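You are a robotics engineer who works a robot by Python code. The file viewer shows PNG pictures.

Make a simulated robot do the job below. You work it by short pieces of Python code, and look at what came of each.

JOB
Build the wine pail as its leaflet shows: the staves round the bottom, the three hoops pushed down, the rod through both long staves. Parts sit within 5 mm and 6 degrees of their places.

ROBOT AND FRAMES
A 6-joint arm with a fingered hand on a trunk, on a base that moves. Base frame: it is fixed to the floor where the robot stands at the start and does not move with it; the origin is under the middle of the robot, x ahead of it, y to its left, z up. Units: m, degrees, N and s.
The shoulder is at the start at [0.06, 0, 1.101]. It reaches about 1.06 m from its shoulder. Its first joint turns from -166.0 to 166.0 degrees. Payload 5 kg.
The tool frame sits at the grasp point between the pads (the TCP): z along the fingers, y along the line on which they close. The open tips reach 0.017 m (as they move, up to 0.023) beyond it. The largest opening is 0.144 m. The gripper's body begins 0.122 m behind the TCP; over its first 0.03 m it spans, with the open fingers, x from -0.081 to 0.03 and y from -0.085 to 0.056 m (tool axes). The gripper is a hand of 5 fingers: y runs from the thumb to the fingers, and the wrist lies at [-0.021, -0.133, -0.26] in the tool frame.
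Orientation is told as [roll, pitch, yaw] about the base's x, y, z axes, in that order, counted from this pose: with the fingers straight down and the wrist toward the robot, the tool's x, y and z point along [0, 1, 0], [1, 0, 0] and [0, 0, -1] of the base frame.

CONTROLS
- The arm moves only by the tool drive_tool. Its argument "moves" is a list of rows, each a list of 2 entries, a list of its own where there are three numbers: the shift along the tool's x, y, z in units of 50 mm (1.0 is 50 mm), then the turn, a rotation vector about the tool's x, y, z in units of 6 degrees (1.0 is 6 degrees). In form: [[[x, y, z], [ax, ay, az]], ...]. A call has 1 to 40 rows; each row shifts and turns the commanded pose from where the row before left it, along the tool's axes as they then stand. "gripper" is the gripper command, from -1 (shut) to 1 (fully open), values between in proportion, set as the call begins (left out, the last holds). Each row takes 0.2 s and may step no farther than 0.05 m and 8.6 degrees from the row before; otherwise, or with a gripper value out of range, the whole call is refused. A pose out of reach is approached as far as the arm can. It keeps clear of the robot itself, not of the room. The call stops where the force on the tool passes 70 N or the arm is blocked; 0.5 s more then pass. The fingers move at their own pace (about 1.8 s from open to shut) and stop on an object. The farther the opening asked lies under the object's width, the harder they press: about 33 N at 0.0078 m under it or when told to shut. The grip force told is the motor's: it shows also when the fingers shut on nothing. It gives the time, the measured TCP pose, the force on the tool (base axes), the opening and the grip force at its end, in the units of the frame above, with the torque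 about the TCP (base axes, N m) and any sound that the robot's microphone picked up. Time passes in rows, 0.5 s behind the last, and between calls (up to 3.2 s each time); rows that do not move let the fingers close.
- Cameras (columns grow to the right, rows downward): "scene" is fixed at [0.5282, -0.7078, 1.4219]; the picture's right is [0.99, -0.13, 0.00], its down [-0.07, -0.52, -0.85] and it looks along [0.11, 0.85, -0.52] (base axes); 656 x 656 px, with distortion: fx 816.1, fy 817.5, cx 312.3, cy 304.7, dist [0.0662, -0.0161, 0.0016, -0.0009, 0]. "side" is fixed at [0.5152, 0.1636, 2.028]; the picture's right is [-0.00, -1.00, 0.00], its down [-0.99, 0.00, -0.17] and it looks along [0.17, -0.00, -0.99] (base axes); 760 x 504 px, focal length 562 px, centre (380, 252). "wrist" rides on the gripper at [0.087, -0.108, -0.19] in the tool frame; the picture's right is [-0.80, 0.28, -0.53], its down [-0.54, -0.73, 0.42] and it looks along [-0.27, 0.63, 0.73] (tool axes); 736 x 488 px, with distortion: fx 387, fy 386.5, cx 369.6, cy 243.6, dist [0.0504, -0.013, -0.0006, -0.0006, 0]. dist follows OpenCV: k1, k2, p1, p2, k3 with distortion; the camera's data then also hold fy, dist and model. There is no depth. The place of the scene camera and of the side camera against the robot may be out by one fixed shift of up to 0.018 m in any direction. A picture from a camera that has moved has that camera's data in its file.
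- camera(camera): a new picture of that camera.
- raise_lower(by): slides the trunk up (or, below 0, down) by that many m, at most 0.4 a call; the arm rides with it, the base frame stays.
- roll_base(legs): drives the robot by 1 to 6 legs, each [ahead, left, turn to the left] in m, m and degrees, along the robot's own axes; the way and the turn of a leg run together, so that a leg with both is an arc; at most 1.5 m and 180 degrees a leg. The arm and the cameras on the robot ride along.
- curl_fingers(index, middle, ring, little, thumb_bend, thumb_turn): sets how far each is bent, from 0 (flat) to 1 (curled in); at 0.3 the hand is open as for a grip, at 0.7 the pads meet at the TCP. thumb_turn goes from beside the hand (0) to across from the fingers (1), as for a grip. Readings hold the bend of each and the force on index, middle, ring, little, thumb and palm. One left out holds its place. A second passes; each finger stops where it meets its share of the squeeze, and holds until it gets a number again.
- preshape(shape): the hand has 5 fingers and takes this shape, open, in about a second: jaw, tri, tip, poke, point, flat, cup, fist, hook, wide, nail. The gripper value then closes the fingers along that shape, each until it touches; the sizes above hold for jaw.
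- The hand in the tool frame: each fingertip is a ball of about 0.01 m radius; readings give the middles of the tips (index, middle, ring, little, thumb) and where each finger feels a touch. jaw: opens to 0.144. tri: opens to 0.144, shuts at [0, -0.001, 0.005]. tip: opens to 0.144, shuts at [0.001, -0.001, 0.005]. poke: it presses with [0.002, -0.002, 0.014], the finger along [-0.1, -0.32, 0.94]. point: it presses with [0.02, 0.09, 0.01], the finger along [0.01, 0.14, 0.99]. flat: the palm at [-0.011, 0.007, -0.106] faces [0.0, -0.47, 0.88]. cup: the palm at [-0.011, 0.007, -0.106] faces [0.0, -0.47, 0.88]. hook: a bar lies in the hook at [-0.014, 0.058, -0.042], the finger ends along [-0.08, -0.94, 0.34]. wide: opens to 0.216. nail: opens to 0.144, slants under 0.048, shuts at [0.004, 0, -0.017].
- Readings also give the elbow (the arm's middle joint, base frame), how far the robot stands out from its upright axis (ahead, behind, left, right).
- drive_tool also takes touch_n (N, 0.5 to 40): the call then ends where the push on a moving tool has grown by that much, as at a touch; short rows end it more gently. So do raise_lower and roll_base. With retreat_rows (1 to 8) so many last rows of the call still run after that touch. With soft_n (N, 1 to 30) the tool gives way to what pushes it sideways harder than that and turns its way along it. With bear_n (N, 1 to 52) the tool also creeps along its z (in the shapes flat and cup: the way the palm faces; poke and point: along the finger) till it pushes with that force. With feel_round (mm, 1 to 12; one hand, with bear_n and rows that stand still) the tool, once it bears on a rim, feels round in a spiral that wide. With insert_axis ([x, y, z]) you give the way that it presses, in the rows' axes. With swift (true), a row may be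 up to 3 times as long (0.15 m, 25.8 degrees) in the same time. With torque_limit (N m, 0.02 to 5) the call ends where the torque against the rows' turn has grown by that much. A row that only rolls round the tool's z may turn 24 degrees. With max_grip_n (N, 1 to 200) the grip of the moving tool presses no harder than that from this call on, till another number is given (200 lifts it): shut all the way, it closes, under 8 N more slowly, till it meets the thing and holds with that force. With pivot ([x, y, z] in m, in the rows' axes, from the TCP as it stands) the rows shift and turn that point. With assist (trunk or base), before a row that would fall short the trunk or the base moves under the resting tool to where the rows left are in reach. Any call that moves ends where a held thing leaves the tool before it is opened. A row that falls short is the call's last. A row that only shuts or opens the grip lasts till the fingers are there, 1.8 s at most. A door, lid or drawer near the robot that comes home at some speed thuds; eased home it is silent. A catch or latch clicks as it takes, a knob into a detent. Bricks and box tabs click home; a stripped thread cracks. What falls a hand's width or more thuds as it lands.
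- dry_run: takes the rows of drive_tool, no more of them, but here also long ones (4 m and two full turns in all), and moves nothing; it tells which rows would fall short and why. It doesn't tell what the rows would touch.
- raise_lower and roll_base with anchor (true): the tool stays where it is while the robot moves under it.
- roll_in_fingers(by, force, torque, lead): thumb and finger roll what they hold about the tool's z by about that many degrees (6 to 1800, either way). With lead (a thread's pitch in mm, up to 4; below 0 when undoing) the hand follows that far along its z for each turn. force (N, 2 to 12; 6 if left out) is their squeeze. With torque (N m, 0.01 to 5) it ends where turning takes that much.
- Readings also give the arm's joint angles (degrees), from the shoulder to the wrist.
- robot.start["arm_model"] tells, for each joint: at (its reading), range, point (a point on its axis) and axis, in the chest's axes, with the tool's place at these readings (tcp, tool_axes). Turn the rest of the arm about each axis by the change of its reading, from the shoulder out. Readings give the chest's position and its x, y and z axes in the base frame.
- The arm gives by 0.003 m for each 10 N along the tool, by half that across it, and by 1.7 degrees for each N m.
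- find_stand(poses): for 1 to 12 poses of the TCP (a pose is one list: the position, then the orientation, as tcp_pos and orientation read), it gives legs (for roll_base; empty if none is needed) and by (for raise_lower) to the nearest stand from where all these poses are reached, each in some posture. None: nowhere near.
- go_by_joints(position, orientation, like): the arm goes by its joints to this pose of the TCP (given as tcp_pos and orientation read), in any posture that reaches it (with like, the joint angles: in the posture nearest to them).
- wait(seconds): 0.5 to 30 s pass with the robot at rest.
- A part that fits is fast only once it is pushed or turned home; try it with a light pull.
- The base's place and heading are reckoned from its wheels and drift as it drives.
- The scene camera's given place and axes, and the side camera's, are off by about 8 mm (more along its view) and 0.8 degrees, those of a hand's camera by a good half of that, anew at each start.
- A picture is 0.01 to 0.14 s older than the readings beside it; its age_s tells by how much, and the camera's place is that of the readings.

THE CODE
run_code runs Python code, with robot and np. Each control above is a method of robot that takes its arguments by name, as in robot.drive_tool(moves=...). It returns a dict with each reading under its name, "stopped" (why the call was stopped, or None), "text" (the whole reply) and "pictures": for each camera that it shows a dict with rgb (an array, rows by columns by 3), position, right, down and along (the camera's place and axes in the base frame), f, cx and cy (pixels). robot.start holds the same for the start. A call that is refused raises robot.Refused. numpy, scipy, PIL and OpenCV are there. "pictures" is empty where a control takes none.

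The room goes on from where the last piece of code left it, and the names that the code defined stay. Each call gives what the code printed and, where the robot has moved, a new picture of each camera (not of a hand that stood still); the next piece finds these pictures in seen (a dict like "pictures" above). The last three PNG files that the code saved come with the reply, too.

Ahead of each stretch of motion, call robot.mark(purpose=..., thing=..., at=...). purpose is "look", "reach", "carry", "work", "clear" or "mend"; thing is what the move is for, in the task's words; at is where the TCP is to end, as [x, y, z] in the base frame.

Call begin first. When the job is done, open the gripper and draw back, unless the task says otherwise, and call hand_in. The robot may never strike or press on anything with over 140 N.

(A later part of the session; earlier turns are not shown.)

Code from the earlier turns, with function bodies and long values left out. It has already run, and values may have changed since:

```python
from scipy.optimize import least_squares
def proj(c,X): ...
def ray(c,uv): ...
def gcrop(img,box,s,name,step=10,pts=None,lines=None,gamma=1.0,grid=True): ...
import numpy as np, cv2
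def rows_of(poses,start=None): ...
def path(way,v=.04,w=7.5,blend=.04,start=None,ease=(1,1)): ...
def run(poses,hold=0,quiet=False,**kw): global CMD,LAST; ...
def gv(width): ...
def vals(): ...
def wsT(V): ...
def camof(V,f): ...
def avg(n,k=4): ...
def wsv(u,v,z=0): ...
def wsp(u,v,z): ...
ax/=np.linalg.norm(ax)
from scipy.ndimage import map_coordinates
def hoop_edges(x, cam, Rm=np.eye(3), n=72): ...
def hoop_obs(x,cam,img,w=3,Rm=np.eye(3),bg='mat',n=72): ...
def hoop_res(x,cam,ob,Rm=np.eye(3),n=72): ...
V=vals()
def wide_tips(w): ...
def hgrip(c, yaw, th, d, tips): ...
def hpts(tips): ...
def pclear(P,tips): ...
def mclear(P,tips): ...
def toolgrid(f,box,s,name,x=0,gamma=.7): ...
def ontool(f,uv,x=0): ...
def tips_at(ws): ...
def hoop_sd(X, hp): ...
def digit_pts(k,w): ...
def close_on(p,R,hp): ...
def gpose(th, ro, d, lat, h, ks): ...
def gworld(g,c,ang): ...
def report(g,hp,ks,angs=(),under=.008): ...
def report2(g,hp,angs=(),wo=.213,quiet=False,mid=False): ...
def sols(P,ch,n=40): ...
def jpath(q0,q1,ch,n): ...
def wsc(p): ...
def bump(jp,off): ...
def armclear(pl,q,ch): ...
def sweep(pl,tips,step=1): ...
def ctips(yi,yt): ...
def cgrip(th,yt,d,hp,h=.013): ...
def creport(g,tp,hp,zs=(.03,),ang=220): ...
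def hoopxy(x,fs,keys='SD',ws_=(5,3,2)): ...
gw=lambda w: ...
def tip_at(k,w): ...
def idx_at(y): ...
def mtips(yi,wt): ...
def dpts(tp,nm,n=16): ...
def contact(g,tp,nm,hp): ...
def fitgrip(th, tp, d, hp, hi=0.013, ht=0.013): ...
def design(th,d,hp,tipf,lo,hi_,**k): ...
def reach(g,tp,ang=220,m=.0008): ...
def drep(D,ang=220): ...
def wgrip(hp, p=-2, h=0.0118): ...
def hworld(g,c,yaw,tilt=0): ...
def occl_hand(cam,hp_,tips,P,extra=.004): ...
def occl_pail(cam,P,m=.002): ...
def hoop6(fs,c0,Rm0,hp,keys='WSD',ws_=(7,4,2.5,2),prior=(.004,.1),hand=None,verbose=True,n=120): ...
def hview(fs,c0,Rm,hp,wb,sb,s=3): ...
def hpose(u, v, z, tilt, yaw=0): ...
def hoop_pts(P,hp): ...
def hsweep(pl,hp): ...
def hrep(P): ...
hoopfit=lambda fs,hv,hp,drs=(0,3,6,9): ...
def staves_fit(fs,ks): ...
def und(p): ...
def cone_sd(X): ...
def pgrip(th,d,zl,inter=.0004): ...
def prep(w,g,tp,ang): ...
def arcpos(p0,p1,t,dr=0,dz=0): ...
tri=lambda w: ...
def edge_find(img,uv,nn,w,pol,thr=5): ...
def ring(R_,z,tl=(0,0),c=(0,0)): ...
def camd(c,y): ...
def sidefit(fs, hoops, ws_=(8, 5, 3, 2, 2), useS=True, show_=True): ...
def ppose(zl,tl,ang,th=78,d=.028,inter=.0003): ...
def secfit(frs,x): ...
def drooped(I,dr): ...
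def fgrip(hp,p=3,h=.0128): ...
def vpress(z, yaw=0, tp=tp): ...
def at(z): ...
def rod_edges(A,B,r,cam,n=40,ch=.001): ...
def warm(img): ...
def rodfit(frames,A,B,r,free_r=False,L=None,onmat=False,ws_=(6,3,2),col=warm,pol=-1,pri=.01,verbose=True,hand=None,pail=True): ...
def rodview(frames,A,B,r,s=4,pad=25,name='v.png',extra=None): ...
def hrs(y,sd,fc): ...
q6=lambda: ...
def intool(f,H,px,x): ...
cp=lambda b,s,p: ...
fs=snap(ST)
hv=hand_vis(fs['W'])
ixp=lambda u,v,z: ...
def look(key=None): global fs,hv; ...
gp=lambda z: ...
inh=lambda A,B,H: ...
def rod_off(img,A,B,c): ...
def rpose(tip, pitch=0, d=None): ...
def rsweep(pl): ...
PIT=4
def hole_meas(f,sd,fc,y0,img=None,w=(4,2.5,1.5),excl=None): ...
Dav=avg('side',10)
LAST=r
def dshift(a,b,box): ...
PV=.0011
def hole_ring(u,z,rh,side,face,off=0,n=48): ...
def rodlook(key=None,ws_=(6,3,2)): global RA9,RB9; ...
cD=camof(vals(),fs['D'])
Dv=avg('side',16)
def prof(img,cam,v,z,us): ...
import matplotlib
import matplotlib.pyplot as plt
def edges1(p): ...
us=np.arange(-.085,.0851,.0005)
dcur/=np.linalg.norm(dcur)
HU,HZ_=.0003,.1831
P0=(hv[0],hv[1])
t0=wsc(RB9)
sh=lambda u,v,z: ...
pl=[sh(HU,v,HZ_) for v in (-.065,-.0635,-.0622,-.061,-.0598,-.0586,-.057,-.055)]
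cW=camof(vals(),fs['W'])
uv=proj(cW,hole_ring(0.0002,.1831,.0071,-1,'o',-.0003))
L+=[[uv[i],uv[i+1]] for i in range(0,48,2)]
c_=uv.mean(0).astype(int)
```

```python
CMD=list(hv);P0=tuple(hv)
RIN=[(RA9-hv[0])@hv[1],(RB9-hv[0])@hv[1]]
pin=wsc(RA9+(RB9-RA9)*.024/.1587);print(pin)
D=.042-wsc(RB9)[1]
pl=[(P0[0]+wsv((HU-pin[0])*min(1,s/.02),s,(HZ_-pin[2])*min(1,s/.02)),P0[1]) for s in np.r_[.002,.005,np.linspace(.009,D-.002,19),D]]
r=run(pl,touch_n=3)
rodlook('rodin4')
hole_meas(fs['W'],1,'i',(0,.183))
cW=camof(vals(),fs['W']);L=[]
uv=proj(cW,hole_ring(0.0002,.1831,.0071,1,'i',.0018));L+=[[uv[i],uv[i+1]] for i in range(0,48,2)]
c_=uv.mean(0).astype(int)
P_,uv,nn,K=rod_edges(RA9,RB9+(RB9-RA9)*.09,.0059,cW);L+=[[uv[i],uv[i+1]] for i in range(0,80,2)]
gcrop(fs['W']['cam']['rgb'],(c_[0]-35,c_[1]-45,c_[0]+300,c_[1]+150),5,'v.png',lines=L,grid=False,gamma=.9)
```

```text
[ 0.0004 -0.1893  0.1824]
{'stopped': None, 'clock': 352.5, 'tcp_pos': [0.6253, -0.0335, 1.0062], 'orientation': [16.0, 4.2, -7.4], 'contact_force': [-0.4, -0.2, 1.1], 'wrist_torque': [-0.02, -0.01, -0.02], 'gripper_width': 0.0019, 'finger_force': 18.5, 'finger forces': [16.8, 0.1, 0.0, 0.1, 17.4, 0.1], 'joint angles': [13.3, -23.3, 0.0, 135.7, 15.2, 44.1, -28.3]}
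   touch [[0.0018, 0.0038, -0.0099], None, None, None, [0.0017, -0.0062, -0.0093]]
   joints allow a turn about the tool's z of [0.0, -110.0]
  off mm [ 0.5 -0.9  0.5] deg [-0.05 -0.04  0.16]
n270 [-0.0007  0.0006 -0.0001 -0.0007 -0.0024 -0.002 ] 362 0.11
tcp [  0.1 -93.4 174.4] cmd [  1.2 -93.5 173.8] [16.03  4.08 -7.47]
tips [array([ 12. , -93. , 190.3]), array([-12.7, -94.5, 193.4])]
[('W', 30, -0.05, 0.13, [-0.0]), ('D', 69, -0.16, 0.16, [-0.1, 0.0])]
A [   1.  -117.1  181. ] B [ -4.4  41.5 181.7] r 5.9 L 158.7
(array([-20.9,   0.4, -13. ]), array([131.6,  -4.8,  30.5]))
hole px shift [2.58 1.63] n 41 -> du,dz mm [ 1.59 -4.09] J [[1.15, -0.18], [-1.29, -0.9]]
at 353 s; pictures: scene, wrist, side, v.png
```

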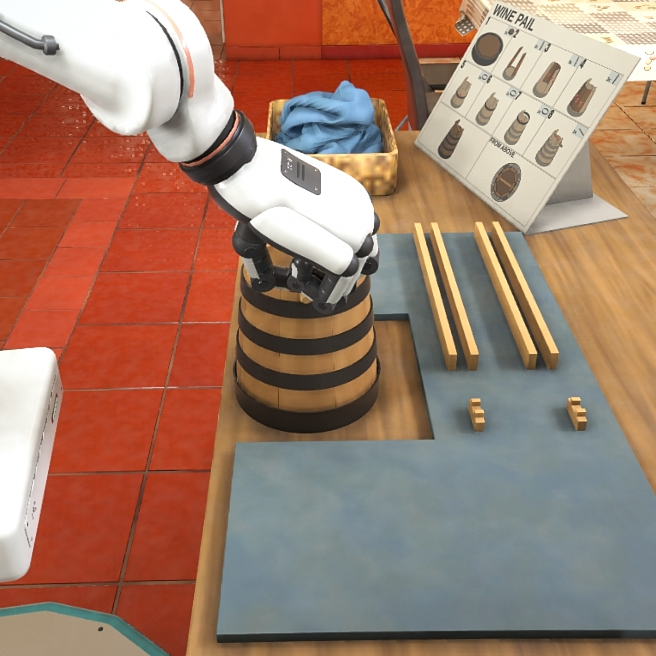

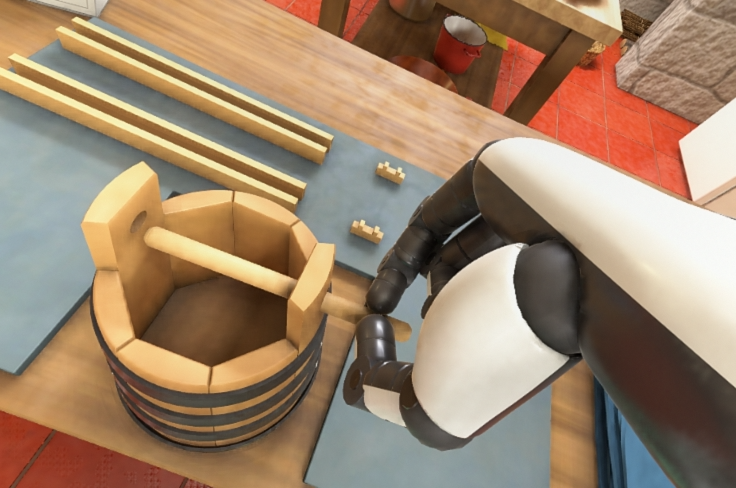

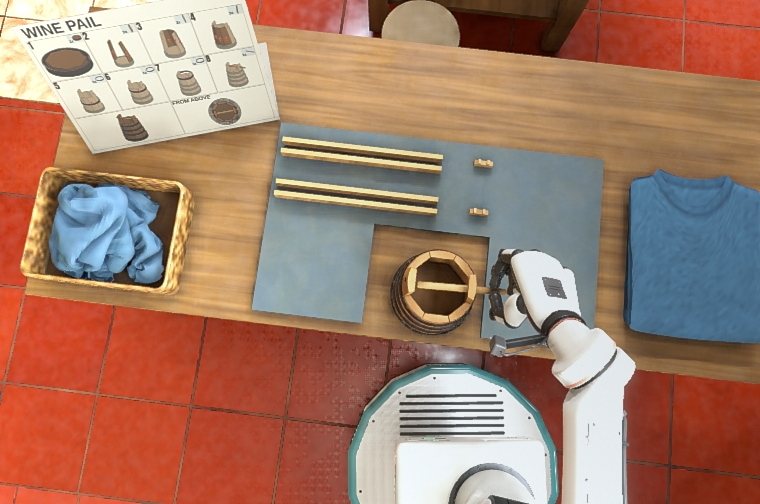

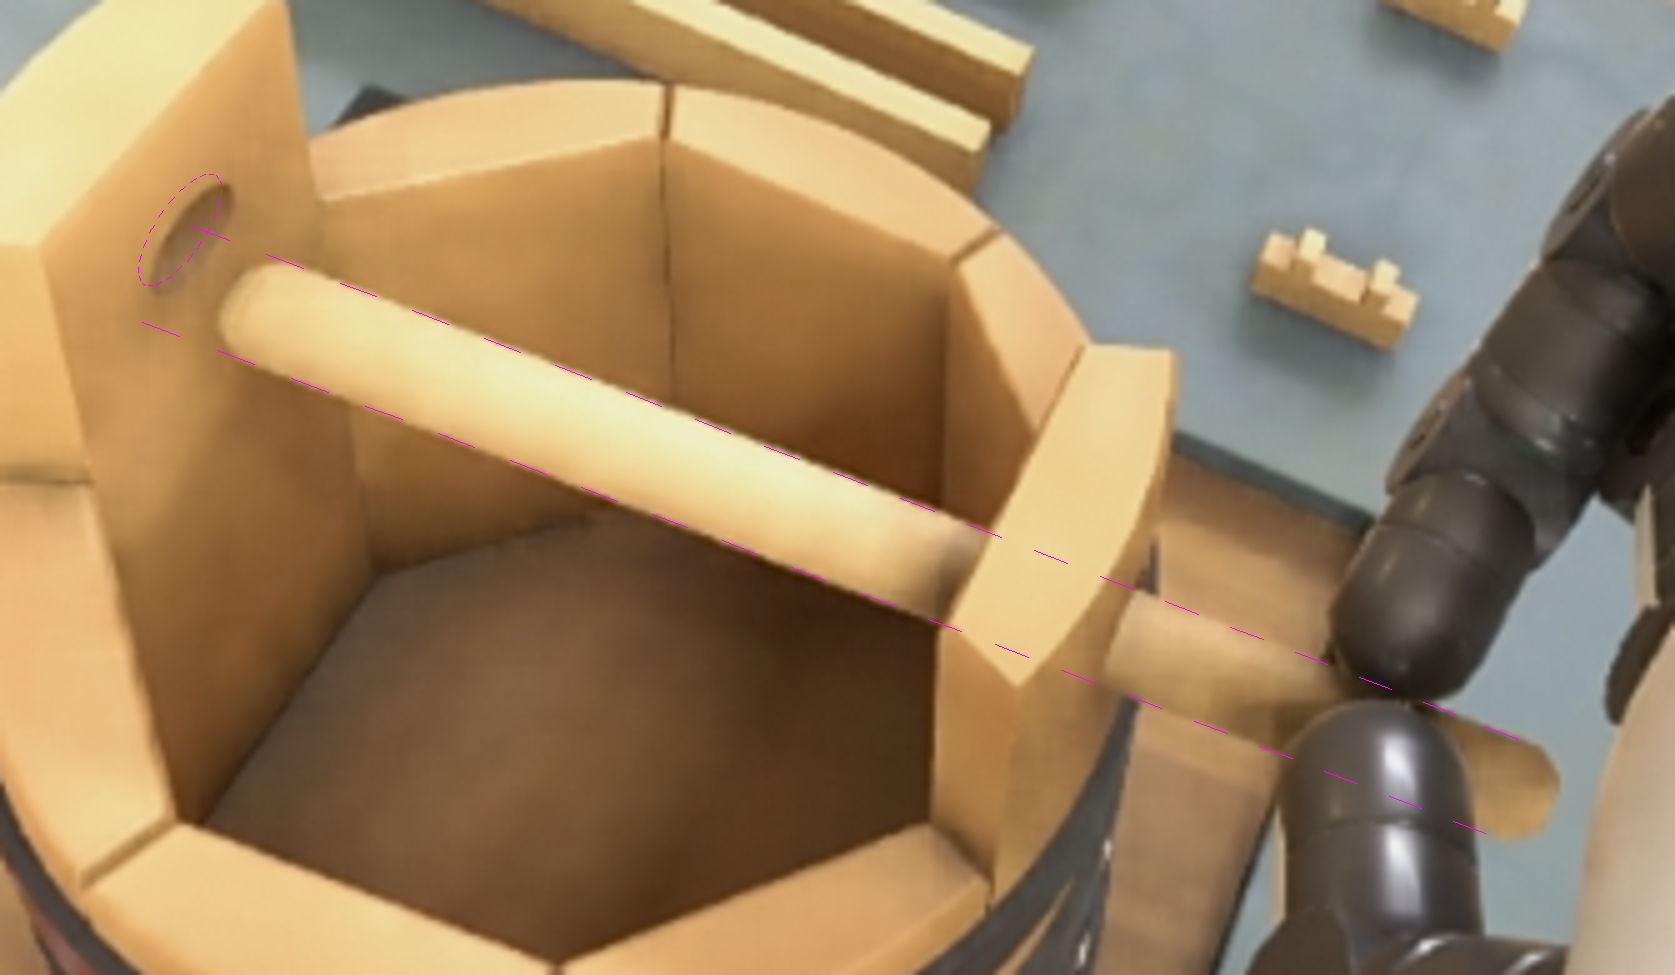

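```python
PIN=np.array([.003,-.0015,-.0085])
def rodfit2(A,B,ws_=(4,2.5,2),pin=True,skip=((-.070,-.040),(.047,.07)),frames=None):
    y=np.r_[A,B];y0=y.copy();frames=frames or [fs['W'],fs['D']];cams=[camof(vals(),f) for f in frames]
    for w in ws_:
        OB=[]
        for f,c in zip(frames,cams):
            P,uv,nn,K=rod_edges(y[:3],y[3:],.0059,c,n=80);vv=np.array([wsc(p)[1] for p in P])
            m=~occl_hand(c,hv,np.array(LAST['fingertips']),P,extra=.001)
            for a,b in skip: m&=~((vv>a)&(vv<b))
            m=np.where(m)[0];img=f['cam']['rgb']
            o=edge_find(img[...,[0,0,1]],uv[m],nn[m],w if f['kind']=='W' else min(w,2),-1,10)
            if len(o): o[:,0]=m[o[:,0].astype(int)];OB.append((c,o,f['kind'],K[o[:,0].astype(int)]))
        def rs(y,parts=False):
            R_=[((rod_edges(y[:3],y[3:],.0059,c,n=80)[1][o[:,0].astype(int)]-o[:,1:3])*o[:,3:5]).sum(1)*.6 for c,o,k,K in OB]
            if parts: return R_
            d=(y[3:]-y[:3]);Ln=np.linalg.norm(d);e=hv[0]+hv[1]@PIN-y[:3];e=e-d*(e@d)/Ln**2
            return np.concatenate(R_+[(y-y0)/.01*.3,[(Ln-.1587)/.0002]]+([np.repeat(e/.002,20)] if pin else []))
        y=least_squares(rs,y,loss='cauchy',f_scale=.4,x_scale=.001).x
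    print([(k,len(o),round(float(np.median(e[K==0])/.6),2),round(float(np.median(np.abs(e))/.6),2),[round(float(np.median(e[K==j])/.6),1) for j in (1,2) if (K==j).any()]) for (c,o,k,K),e in zip(OB,rs(y,True))])
    a,b=wsc(y[:3]),wsc(y[3:]);at_=lambda v:((a+(b-a)*(v-a[1])/(b[1]-a[1]))*1e3).round(1)
    print('A',(a*1e3).round(1),'B',(b*1e3).round(1),'hole1',at_(-.056),'hole2',at_(.051),inh(y[:3],y[3:],hv));return y[:3],y[3:]
RAa,RBa=rodfit2(RA9,RB9,pin=False)
RAa,RBa=rodfit2(RA9,RB9)
Dv=fs['D']['cam']['rgb'];cD=camof(vals(),fs['D']);us=np.arange(-.035,.0351,.0005)
for v in (-.03,-.01,.01,.025): print(v,[e for e in edges1(prof(Dv,cD,v,.183,us).mean(1)) if abs(e[1])>12])
```

```text
[('W', 96, -0.19, 0.19, [-0.1]), ('D', 113, -0.09, 0.19, [-0.6, 0.2])]
A [   0.9 -116.9  181.4] B [ -4.5  41.8 181.9] hole1 [ -1.2 -56.  181.6] hole2 [ -4.8  51.  181.9] (array([-20.6,   0.2, -13.3]), array([131.9,  -4.8,  30.4]))
[('W', 96, -0.16, 0.19, [-0.1]), ('D', 114, -0.14, 0.23, [-0.6, 0.2])]
A [  -0.1 -116.7  183.8] B [ -4.2  42.  181.3] hole1 [ -1.7 -56.  182.8] hole2 [ -4.4  51.  181.1] (array([-19.7,  -0.9, -15.4]), array([132. ,  -4.5,  31. ]))
-0.03 [(-8.02, 29), (3.96, -30)]
-0.01 [(-8.54, 28), (3.41, -30)]
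0.01 [(-9.37, 27), (2.7, -30)]
0.025 [(-10.4, 31), (2.32, -34)]
at 353 s; pictures: none, as the robot has not moved
```

```python
print('side pail',dshift(Dav,Dv,(390,300,470,338)),dshift(Dav,Dv,(400,245,470,268)),'B3 top',dshift(Dav,Dv,(402,262,414,300)))
for v in (-.050,-.052,-.054,.050,.052,.054): print(v,[e for e in edges1(prof(Dv,cD,v+PV,.209,us).mean(1)) if 17<abs(e[0])<24])
us=np.arange(-.085,.0851,.0005)
for v in (-.008,0,.008): print('rim',[e for e in edges1(prof(Dv,cD,v+PV,.1606,us).mean(1)) if 50<abs(e[0])<53 or 64<abs(e[0])<67])
# hole 2 in the wrist picture, with the face's distance from the stave's top edge
cW=camof(vals(),fs['W']);Wv=fs['W']['cam']['rgb']
for off in (.0018,.001,.0003,-.0004):
    L=[];uv=proj(cW,hole_ring(0,.183,.0071,1,'i',off));print(off,uv.mean(0).round(2))
def onplane(c,px,ax,val):
    o=wsc(c['position']);d=np.ravel(ray(c,np.array(px,float)))@wsT(V)[1];return ((o+d*(val-o[ax])/d[ax])*1e3).round(1)
gcrop(Wv,(70,150,190,280),8,'v.png',grid=True,step=10,gamma=1.6)
```

```text
side pail (array([-0.56,  0.12], dtype=float32), 0.988) (array([-0.54, -0.05], dtype=float32), 0.991) B3 top (array([-0.67,  0.19], dtype=float32), 0.988)
-0.05 [(-19.9, 20), (18.42, 5), (20.62, -12)]
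-0.052 [(-20.92, 15), (18.6, 4), (21.43, -14)]
-0.054 [(-21.55, 18), (-18.92, -3), (18.76, 3), (21.42, -20)]
0.05 [(-23.4, 21), (-20.9, 5), (18.99, -6), (21.42, 3)]
0.052 [(-22.53, 6), (19.63, -4)]
0.054 [(-21.99, 13), (-19.52, -3), (20.3, -7), (22.55, 4)]
rim [(-51.83, -36), (51.59, 33), (65.12, -21)]
rim [(-65.67, 11), (-52.39, -33), (51.57, 18), (65.76, -29)]
rim [(-64.87, 11), (-51.98, -35), (51.66, 26), (65.72, -20)]
0.0018 [135.37 219.85]
0.001 [136.77 220.43]
0.0003 [137.99 220.94]
-0.0004 [139.21 221.44]
at 353 s; pictures: v.png
```

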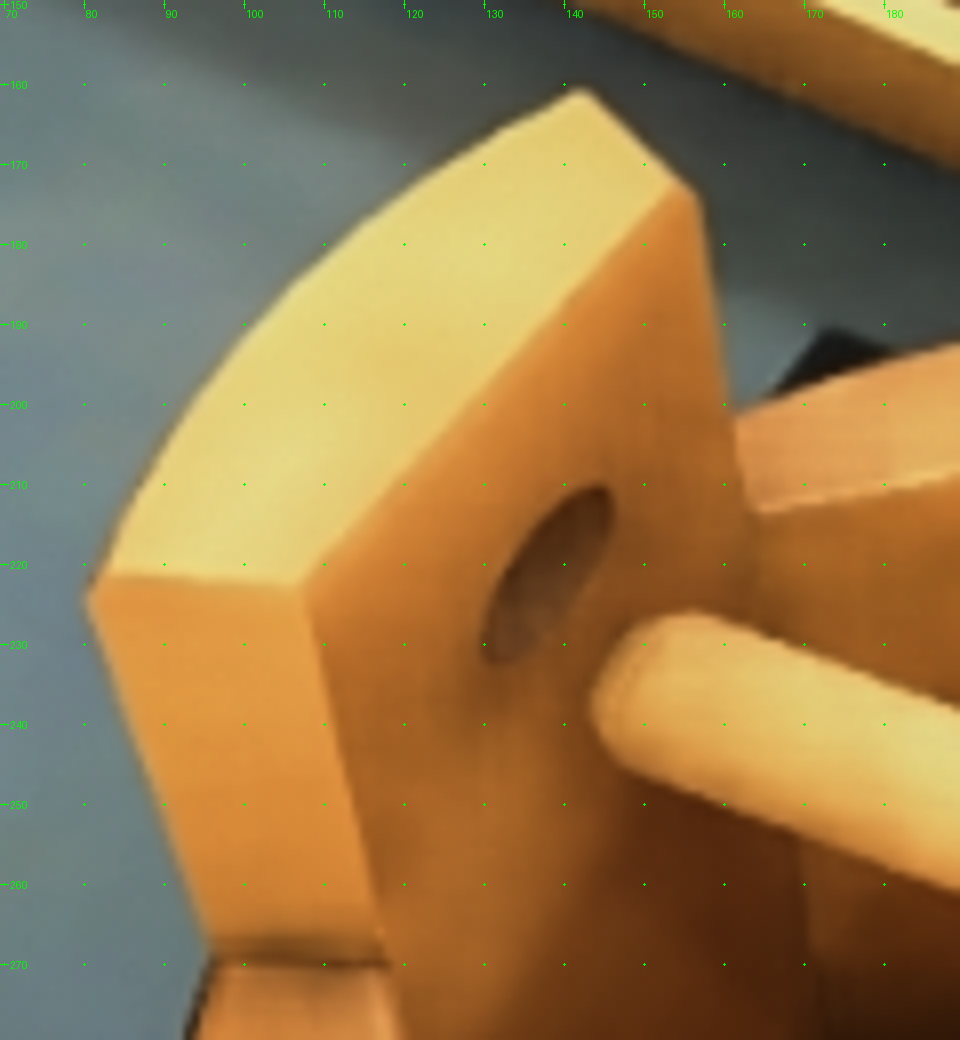

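```python
RIN=[(RAa-hv[0])@hv[1],(RBa-hv[0])@hv[1]];CMD=list(hv)
dd=(-.5/107,1,.1/107)
P=rpose((-.0005,.0463,.1831),PIT,d=dd)
pl=path([P],v=.003,w=1.2);print(len(pl),wsc(P[0]))
r=run(pl,touch_n=3)
def rodlook2(key=None):
    global RAa,RBa
    look(key);fs['D']['cam']['rgb']=avg('side',10);fs['W']['cam']['rgb']=avg('wrist',4)
    RAa,RBa=rodfit2(*[hv[0]+hv[1]@x for x in RIN],ws_=(6,4,2.5,2))
    cW=camof(vals(),fs['W']);L=[]
    uv=proj(cW,hole_ring(-0.0004,.1831,.0071,1,'i',.0003));L+=[[uv[i],uv[i+1]] for i in range(0,48,2)];c_=uv.mean(0).astype(int)
    P_,uv,nn,K=rod_edges(RAa,RBa+(RBa-RAa)*.06,.0059,cW,n=80);L+=[[uv[i],uv[i+1]] for i in range(0,160,2)]
    gcrop(fs['W']['cam']['rgb'],(c_[0]-45,c_[1]-35,c_[0]+65,c_[1]+45),10,'v.png',lines=L,grid=False,gamma=1.3)
rodlook2('rodin5')
```

```text
3 [ 0.001  -0.089   0.1739]
{'stopped': None, 'clock': 353.4, 'tcp_pos': [0.6262, -0.0295, 1.0047], 'orientation': [17.0, 4.2, -8.3], 'contact_force': [0.4, -0.1, -0.1], 'wrist_torque': [-0.03, 0.0, 0.01], 'gripper_width': 0.0019, 'finger_force': 18.1, 'finger forces': [17.0, 0.0, 0.0, 0.1, 17.4, 0.0], 'joint angles': [12.8, -23.3, 0.0, 136.1, 15.8, 43.5, -26.9]}
   touch [[0.0018, 0.0042, -0.0099], None, None, None, [0.0026, -0.0053, -0.0093]]
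   joints allow a turn about the tool's z of [0.0, -110.0]
  off mm [ 1.1 -1.3 -1.1] deg [0.03 0.2  0.3 ]
n273 [-0.0008 -0.0001 -0.0005 -0.0002 -0.0023  0.0012] 362 0.11
tcp [  1.2 -89.1 173.7] cmd [  1.  -89.  173.9] [16.9   4.17 -8.32]
tips [array([ 13.2, -89.1, 189.7]), array([-11.5, -90.2, 192.8])]
[('W', 95, -0.13, 0.14, [-0.2]), ('D', 113, -0.12, 0.22, [-0.7, 1.8])]
A [   0.8 -112.7  182.6] B [ -1.5  46.  184. ] hole1 [ -0.1 -56.  183.1] hole2 [ -1.6  51.  184.1] (array([-20. ,  -0.8, -15.3]), array([132.1,  -5.2,  29.7]))
at 353 s; pictures: scene, wrist, side, v.png
```

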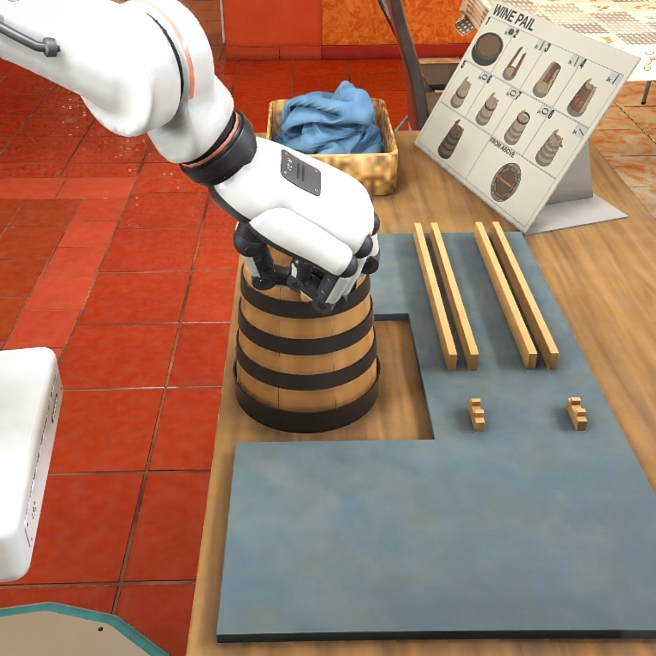

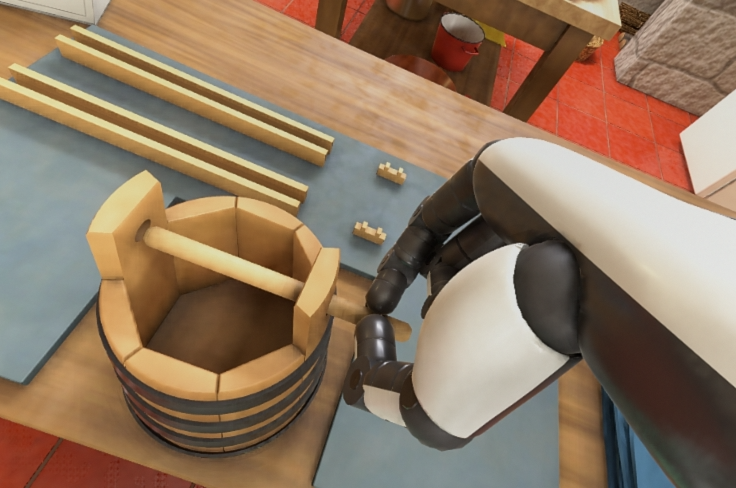

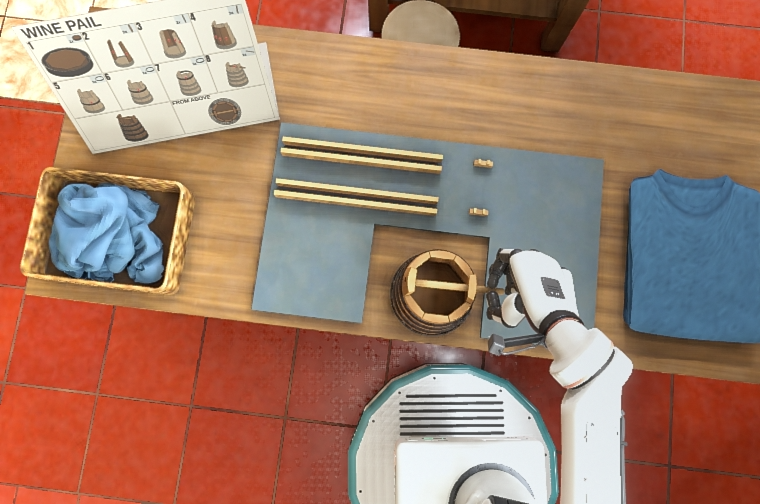

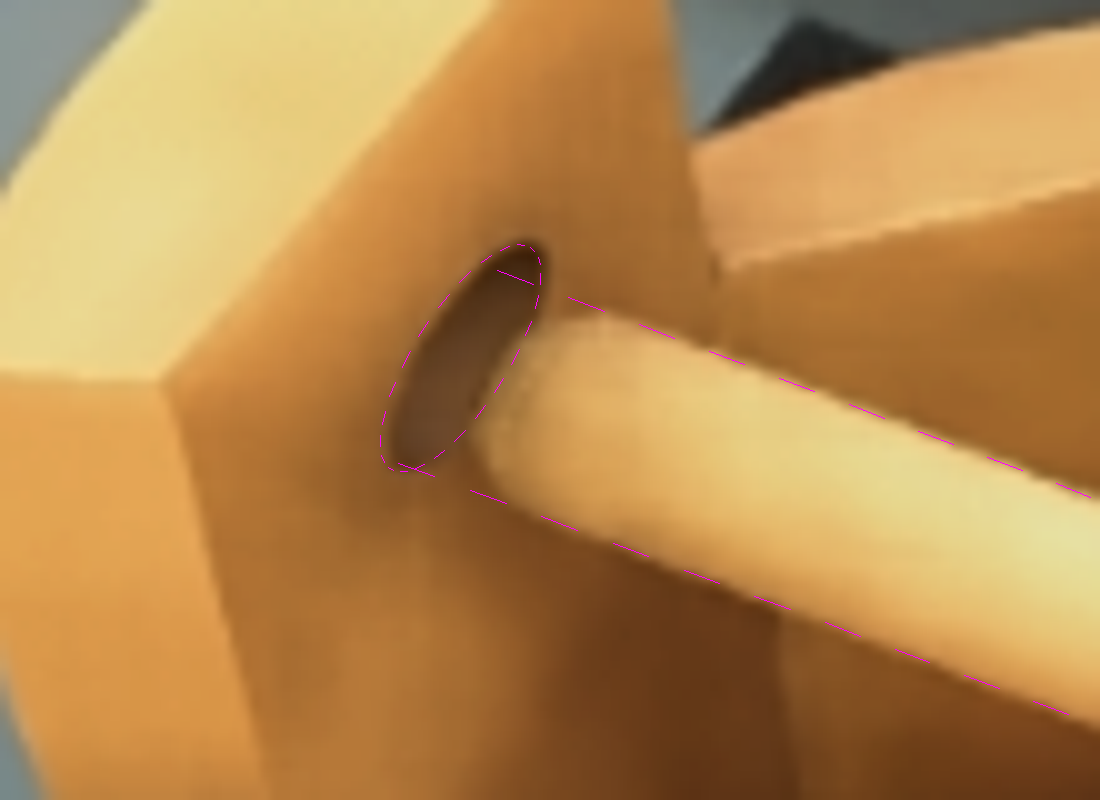

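```python
RIN=[(RAa-hv[0])@hv[1],(RBa-hv[0])@hv[1]];CMD=list(hv)
dd=(-.4/107,1,.3/107)
pl=[rpose((-.0004,v,.1833),PIT,d=dd) for v in (.047,.0485,.0497,.0509,.0521,.0535,.055,.0565,.058)]
print(sweep(pl[-1:],np.array(LAST['fingertips'])))
r=run(pl,touch_n=1.5)
rodlook2('rodin6')
```

```text
[(5, 181)]
{'stopped': None, 'clock': 355.6, 'tcp_pos': [0.6283, -0.0176, 1.0048], 'orientation': [17.0, 3.7, -9.2], 'contact_force': [0.9, 0.2, 0.1], 'wrist_torque': [0.01, 0.01, 0.0], 'gripper_width': 0.0019, 'finger_force': 17.4, 'finger forces': [17.0, 0.0, 0.1, 0.0, 17.5, 0.0], 'joint angles': [10.1, -24.1, 0.0, 136.7, 14.0, 41.4, -21.6]}
   touch [[0.0013, 0.0037, -0.0106], None, None, None, [0.002, -0.0065, -0.0086]]
   joints allow a turn about the tool's z of [0.0, 0.0]
  off mm [ 1.6 -1.2 -1. ] deg [ 0.4  -0.37 -0.27]
n276 [-0.0013  0.0003 -0.0005  0.0012 -0.0017  0.    ] 361 0.09
tcp [  1.3 -76.9 173.9] cmd [  0.9 -77.1 173.8] [16.95  3.65 -9.22]
tips [array([ 13.2, -77.2, 189.9]), array([-11.6, -77.9, 192.9])]
[('W', 94, -0.17, 0.17, []), ('D', 103, -0.17, 0.19, [-0.0])]
A [   0.3 -101.8  183.1] B [  1.   56.9 182.3] hole1 [  0.5 -56.  182.9] hole2 [  1.   51.  182.3] (array([-21.2,  -0.9, -16. ]), array([130.3,  -4.7,  31.2]))
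at 356 s; pictures: scene, wrist, side, v.png
```

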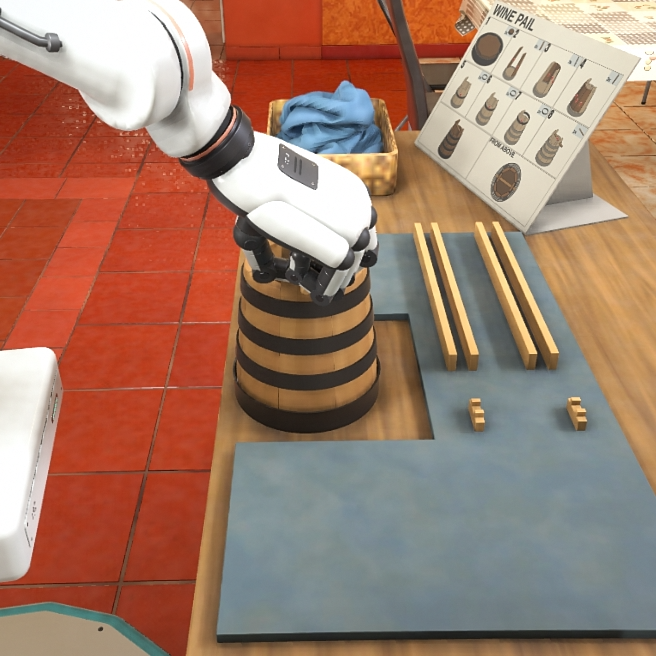

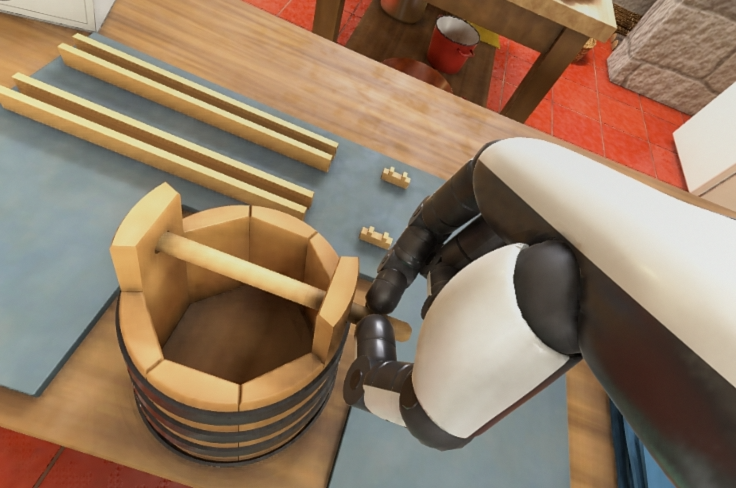

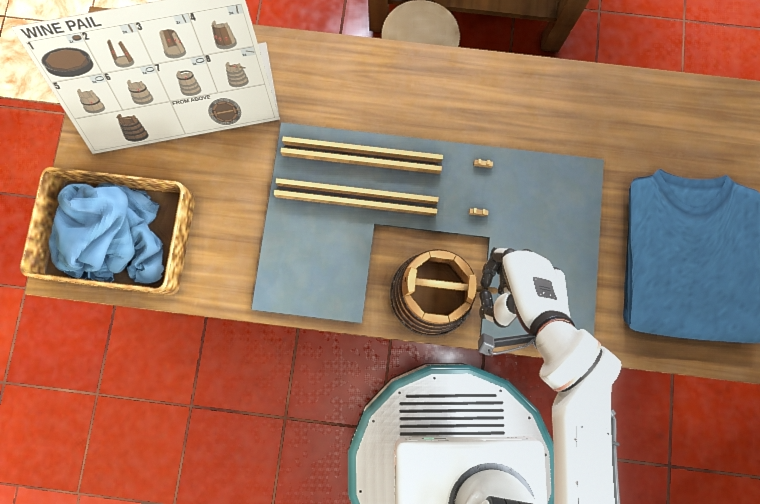

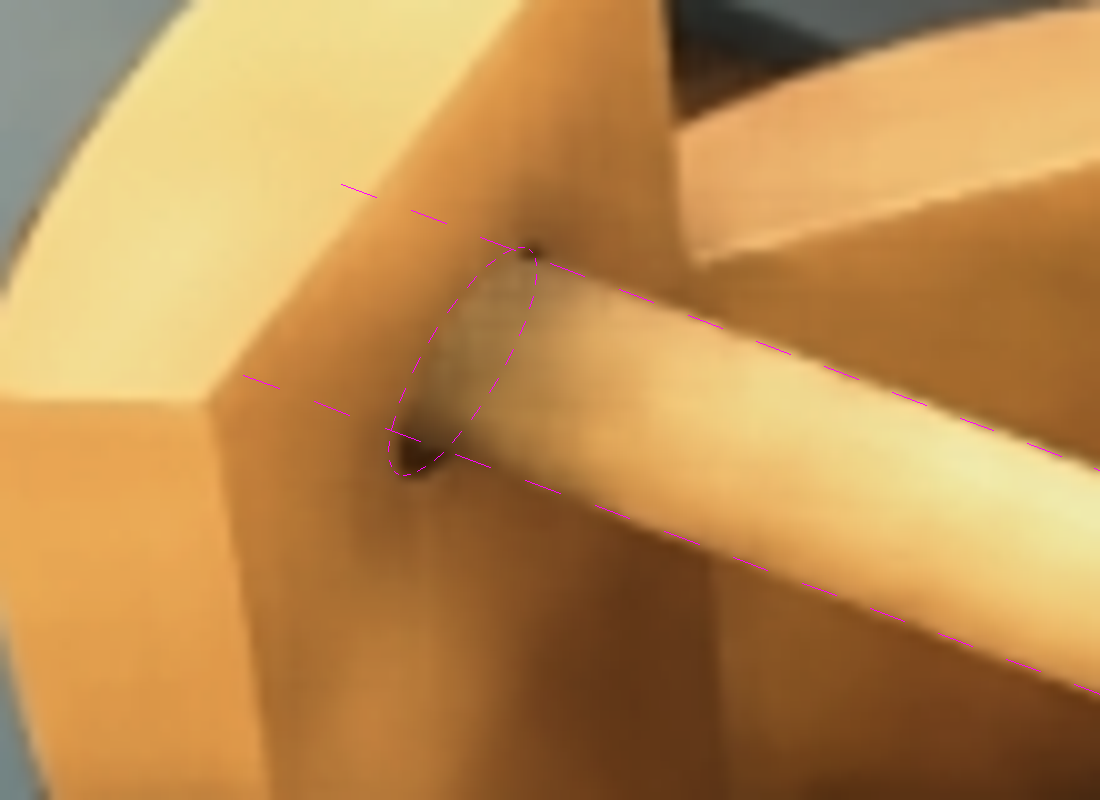

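```python
CMD=list(hv);Rh=hv[1].copy()
TH=np.array([.003,-.0275,-.019])
thp=lambda u,v,z:(wsp(u,v,z)-Rh@TH,Rh)
t0=wsc(hv[0]+Rh@TH);print(t0)
pl=[tuple(hv)]*2+path([thp(t0[0],-.116,t0[2]),thp(-.002,-.119,.1822),thp(0,-.1155,.182)],v=.012,w=3,blend=.008)
print([(wsc(p+R@TH)*1e3).round(0) for p,R in pl])
tpo=np.array([[.0039,.0206,-.0165]]+LAST['fingertips'][1:4]+[[.003,-.0225,-.018]])
print(sweep(pl+[thp(0,-.0887,.182)],tpo),robot.dry_run(moves=rows_of(pl+[thp(0,-.0887,.182)]))['text'][:30])
robot.mark(purpose='reach',thing='rod',at=[float(x) for x in pl[-1][0]])
r=run(pl,gripper=gv(.023)); print(r['fingertips'])
look('rodrel');fs['D']['cam']['rgb']=avg('side',10);fs['W']['cam']['rgb']=avg('wrist',4)
RAb,RBb=rodfit2(RAa,RBa,pin=False)
cW=camof(vals(),fs['W']);P_,uv,nn,K=rod_edges(RAb,RBb,.0059,cW,n=80);L=[[uv[i],uv[i+1]] for i in range(0,160,2)]+[uv[160:165]]
gcrop(fs['W']['cam']['rgb'],(60,180,440,440),4,'v.png',lines=L,grid=False,gamma=.8)
```

```text
[-0.025  -0.0788  0.1947]
[array([-25., -79., 195.]), array([-25., -79., 195.]), array([-25., -83., 195.]), array([-25., -91., 195.]), array([ -25., -101.,  195.]), array([ -25., -112.,  195.]), array([ -19., -117.,  191.]), array([ -10., -118.,  186.]), array([  -3., -118.,  183.]), array([  -0., -116.,  182.])]
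[(7, 180), (7, 180), (11, 180), (19, 180), (29, 180), (39, 180), (43, 177), (43, 172), (43, 168), (40, 168), (14, 168)] every row is in reach
fingerti
{'stopped': None, 'clock': 359.1, 'tcp_pos': [0.6477, -0.0576, 0.9931], 'orientation': [17.0, 3.8, -9.2], 'contact_force': [0.5, 0.9, -1.1], 'wrist_torque': [0.02, -0.01, 0.0], 'gripper_width': 0.0224, 'finger_force': 0.1, 'finger forces': [0.0, 0.1, 0.0, 0.0, 0.0, 0.0], 'joint angles': [16.7, -17.9, 0.0, 133.8, 20.7, 41.4, -33.3]}
   joints allow a turn about the tool's z of [0.0, -100.0]
  off mm [ 0.7 -1.8 -0.1] deg [0.08 0.14 0.01]
[[0.0037, 0.0225, -0.0156], [-0.0124, -0.0053, -0.0675], [-0.0356, -0.01, -0.0789], [-0.0519, -0.0118, -0.0874], [0.0031, -0.0236, -0.018]]
n279 [-0.0011 -0.0001 -0.0001 -0.0006 -0.0023 -0.0006] 358 0.1
tcp [  26.8 -114.2  161.9] cmd [  26.3 -113.6  161.2] [16.95  3.72 -9.15]
tips [array([  50.2, -115.9,  176.5]), array([   4.3, -115.9,  181.6])]
[('W', 126, -0.26, 0.26, []), ('D', 126, -0.08, 0.17, [])]
A [   0.8 -101.2  181.8] B [ -0.8  57.4 182.1] hole1 [  0.4 -56.  181.9] hole2 [ -0.7  51.  182.1] (array([ 17. , -27.5, -13.8]), array([168.7, -33.5,  32.5]))
at 359 s; pictures: scene, wrist, side, v.png
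```

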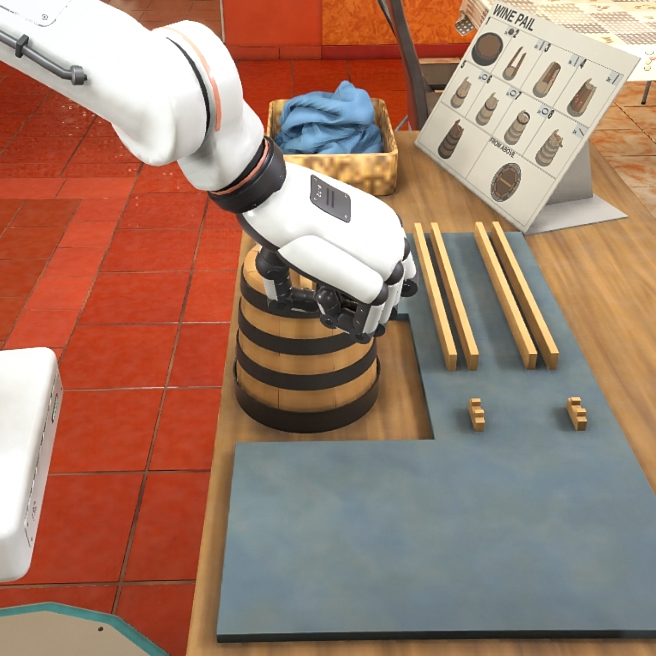

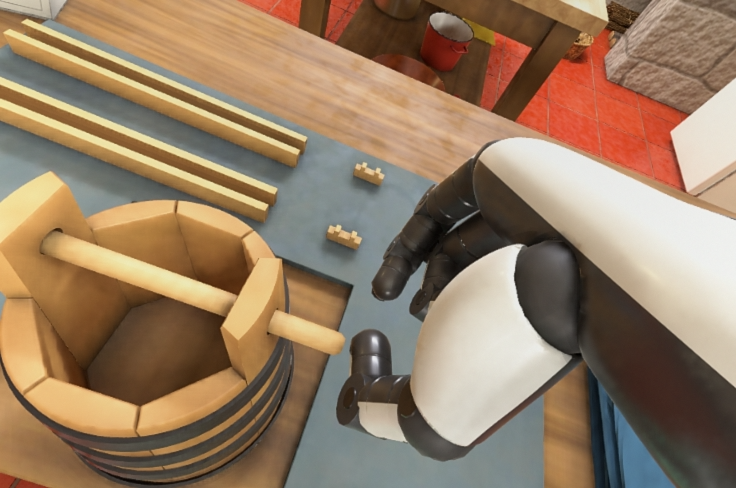

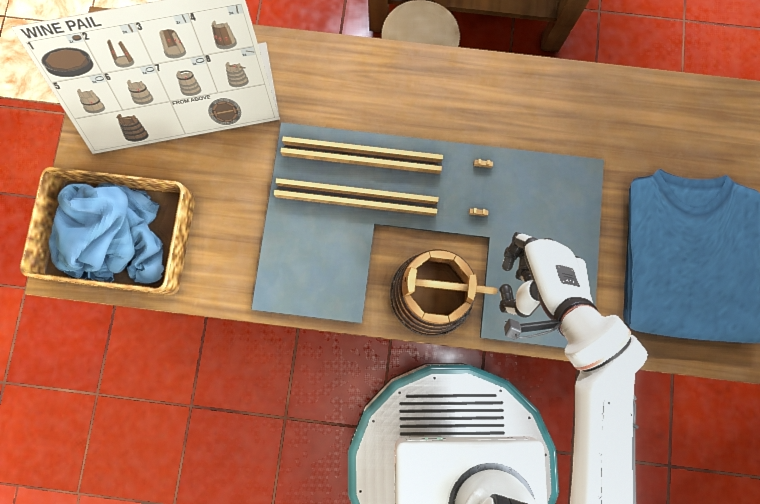

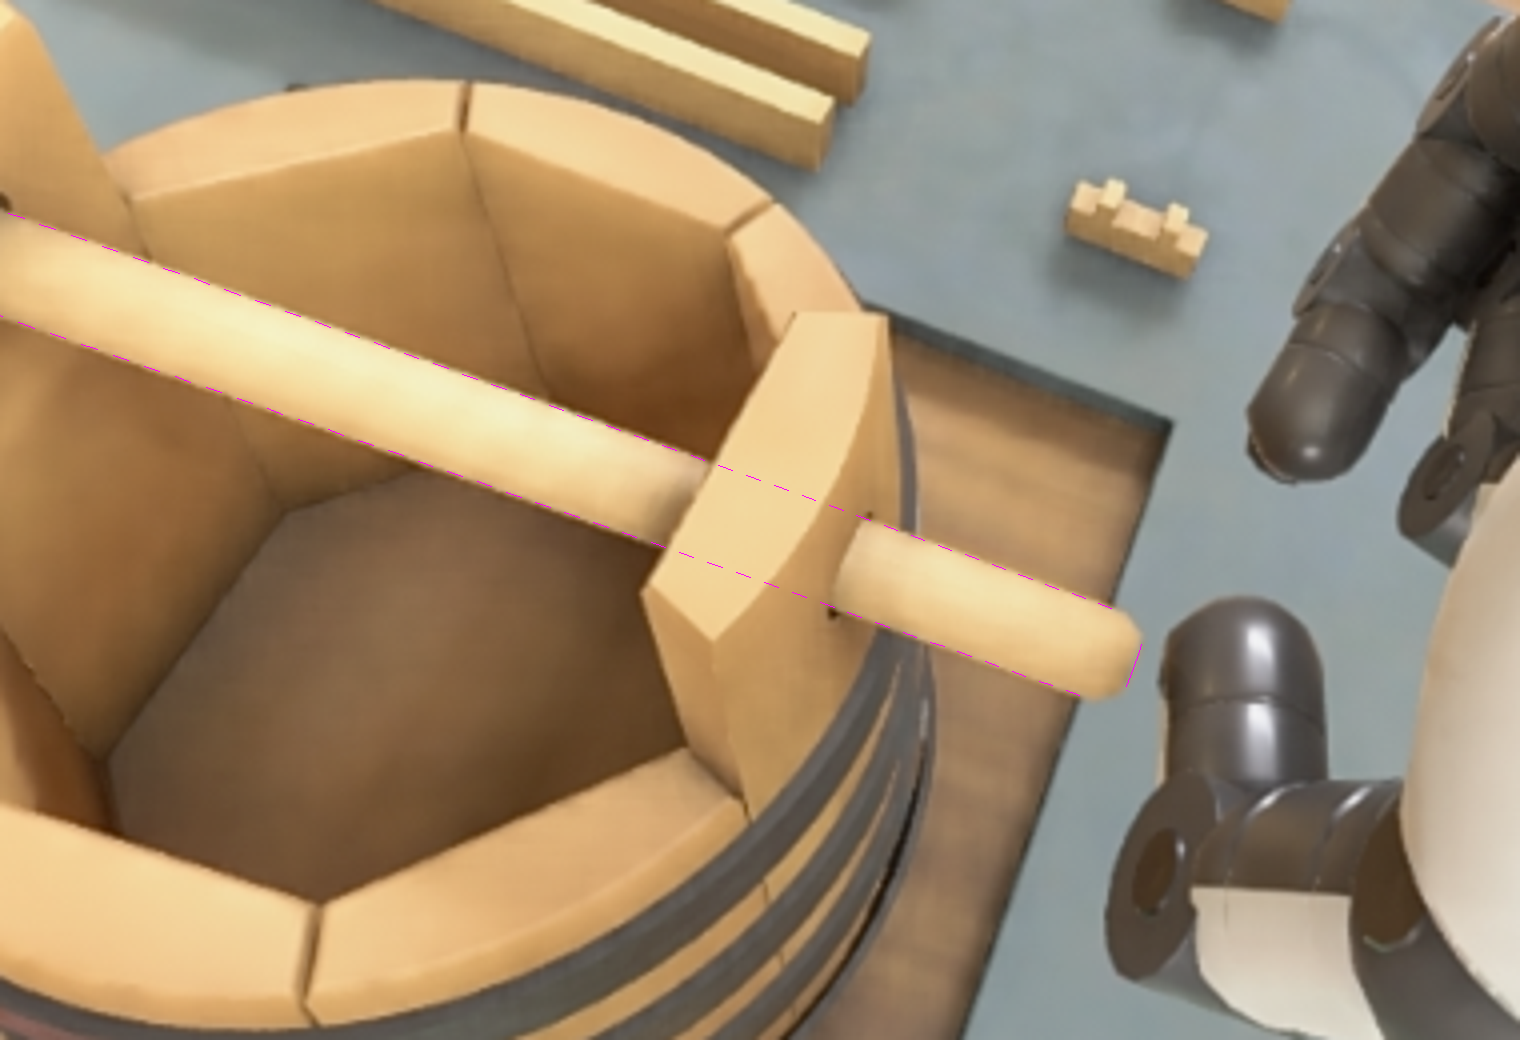

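```python
CMD=list(hv);P0=tuple(hv)
pl=[(P0[0]+wsv(0,s,0),P0[1]) for s in (.002,.0045,.008,.012,.016,.020,.023,.0252,.0265)]
robot.mark(purpose='work',thing='rod',at=[float(x) for x in pl[-1][0]])
r=run(pl,touch_n=2)
look('rodpush');fs['D']['cam']['rgb']=avg('side',10);fs['W']['cam']['rgb']=avg('wrist',4)
dv=wsv(0,.0225,0)
RAc,RBc=rodfit2(RAb+dv,RBb+dv,pin=False,skip=((-.070,-.040),(.047,.066)))
cW=camof(vals(),fs['W']);P_,uv,nn,K=rod_edges(RAc,RBc,.0059,cW,n=80);L=[[uv[i],uv[i+1]] for i in range(0,160,2)]+[uv[160:165],uv[165:170]]
gcrop(fs['W']['cam']['rgb'],(20,160,440,440),4,'v.png',lines=L,grid=False,gamma=.8)
cD=camof(vals(),fs['D']);P_,uv,nn,K=rod_edges(RAc,RBc,.0059,cD,n=80);L=[[uv[i],uv[i+1]] for i in range(0,160,2)]+[uv[160:165],uv[165:170]]
gcrop(fs['D']['cam']['rgb'],(380,240,520,340),9,'v2.png',lines=L,grid=False,gamma=1.2)
```

```text
{'stopped': None, 'clock': 361.1, 'tcp_pos': [0.652, -0.0317, 0.9927], 'orientation': [16.9, 3.7, -9.2], 'contact_force': [0.0, -0.8, -0.4], 'wrist_torque': [0.01, -0.01, -0.01], 'gripper_width': 0.0224, 'finger_force': 0.1, 'finger forces': [0.0, 0.0, 0.0, 0.0, 0.2, 0.0], 'joint angles': [11.8, -18.6, 0.0, 134.3, 17.9, 38.9, -25.8]}
   joints allow a turn about the tool's z of [0.0, 0.0]
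  off mm [ 1.1 -1.4 -1.2] deg [-0.05 -0.01 -0.05]
n282 [-0.0009  0.0005 -0.0003 -0.0021 -0.0032 -0.0015] 370 0.1
tcp [ 26.6 -87.5 161.8] cmd [ 26.8 -87.7 161.9] [16.91  3.65 -9.17]
tips [array([ 50. , -89.2, 176.3]), array([  4.1, -89.2, 181.4])]
[('W', 100, -0.29, 0.29, [-3.0, 0.0]), ('D', 112, -0.13, 0.18, [-0.0])]
A [  1.4 -77.7 181.4] B [ -2.1  81.  181.9] hole1 [  0.9 -56.  181.5] hole2 [ -1.4  51.  181.8] (array([ 14. , -26.7, -14.5]), array([165.7, -34.6,  31.6]))
at 361 s; pictures: scene, wrist, side, v.png, v2.png
```

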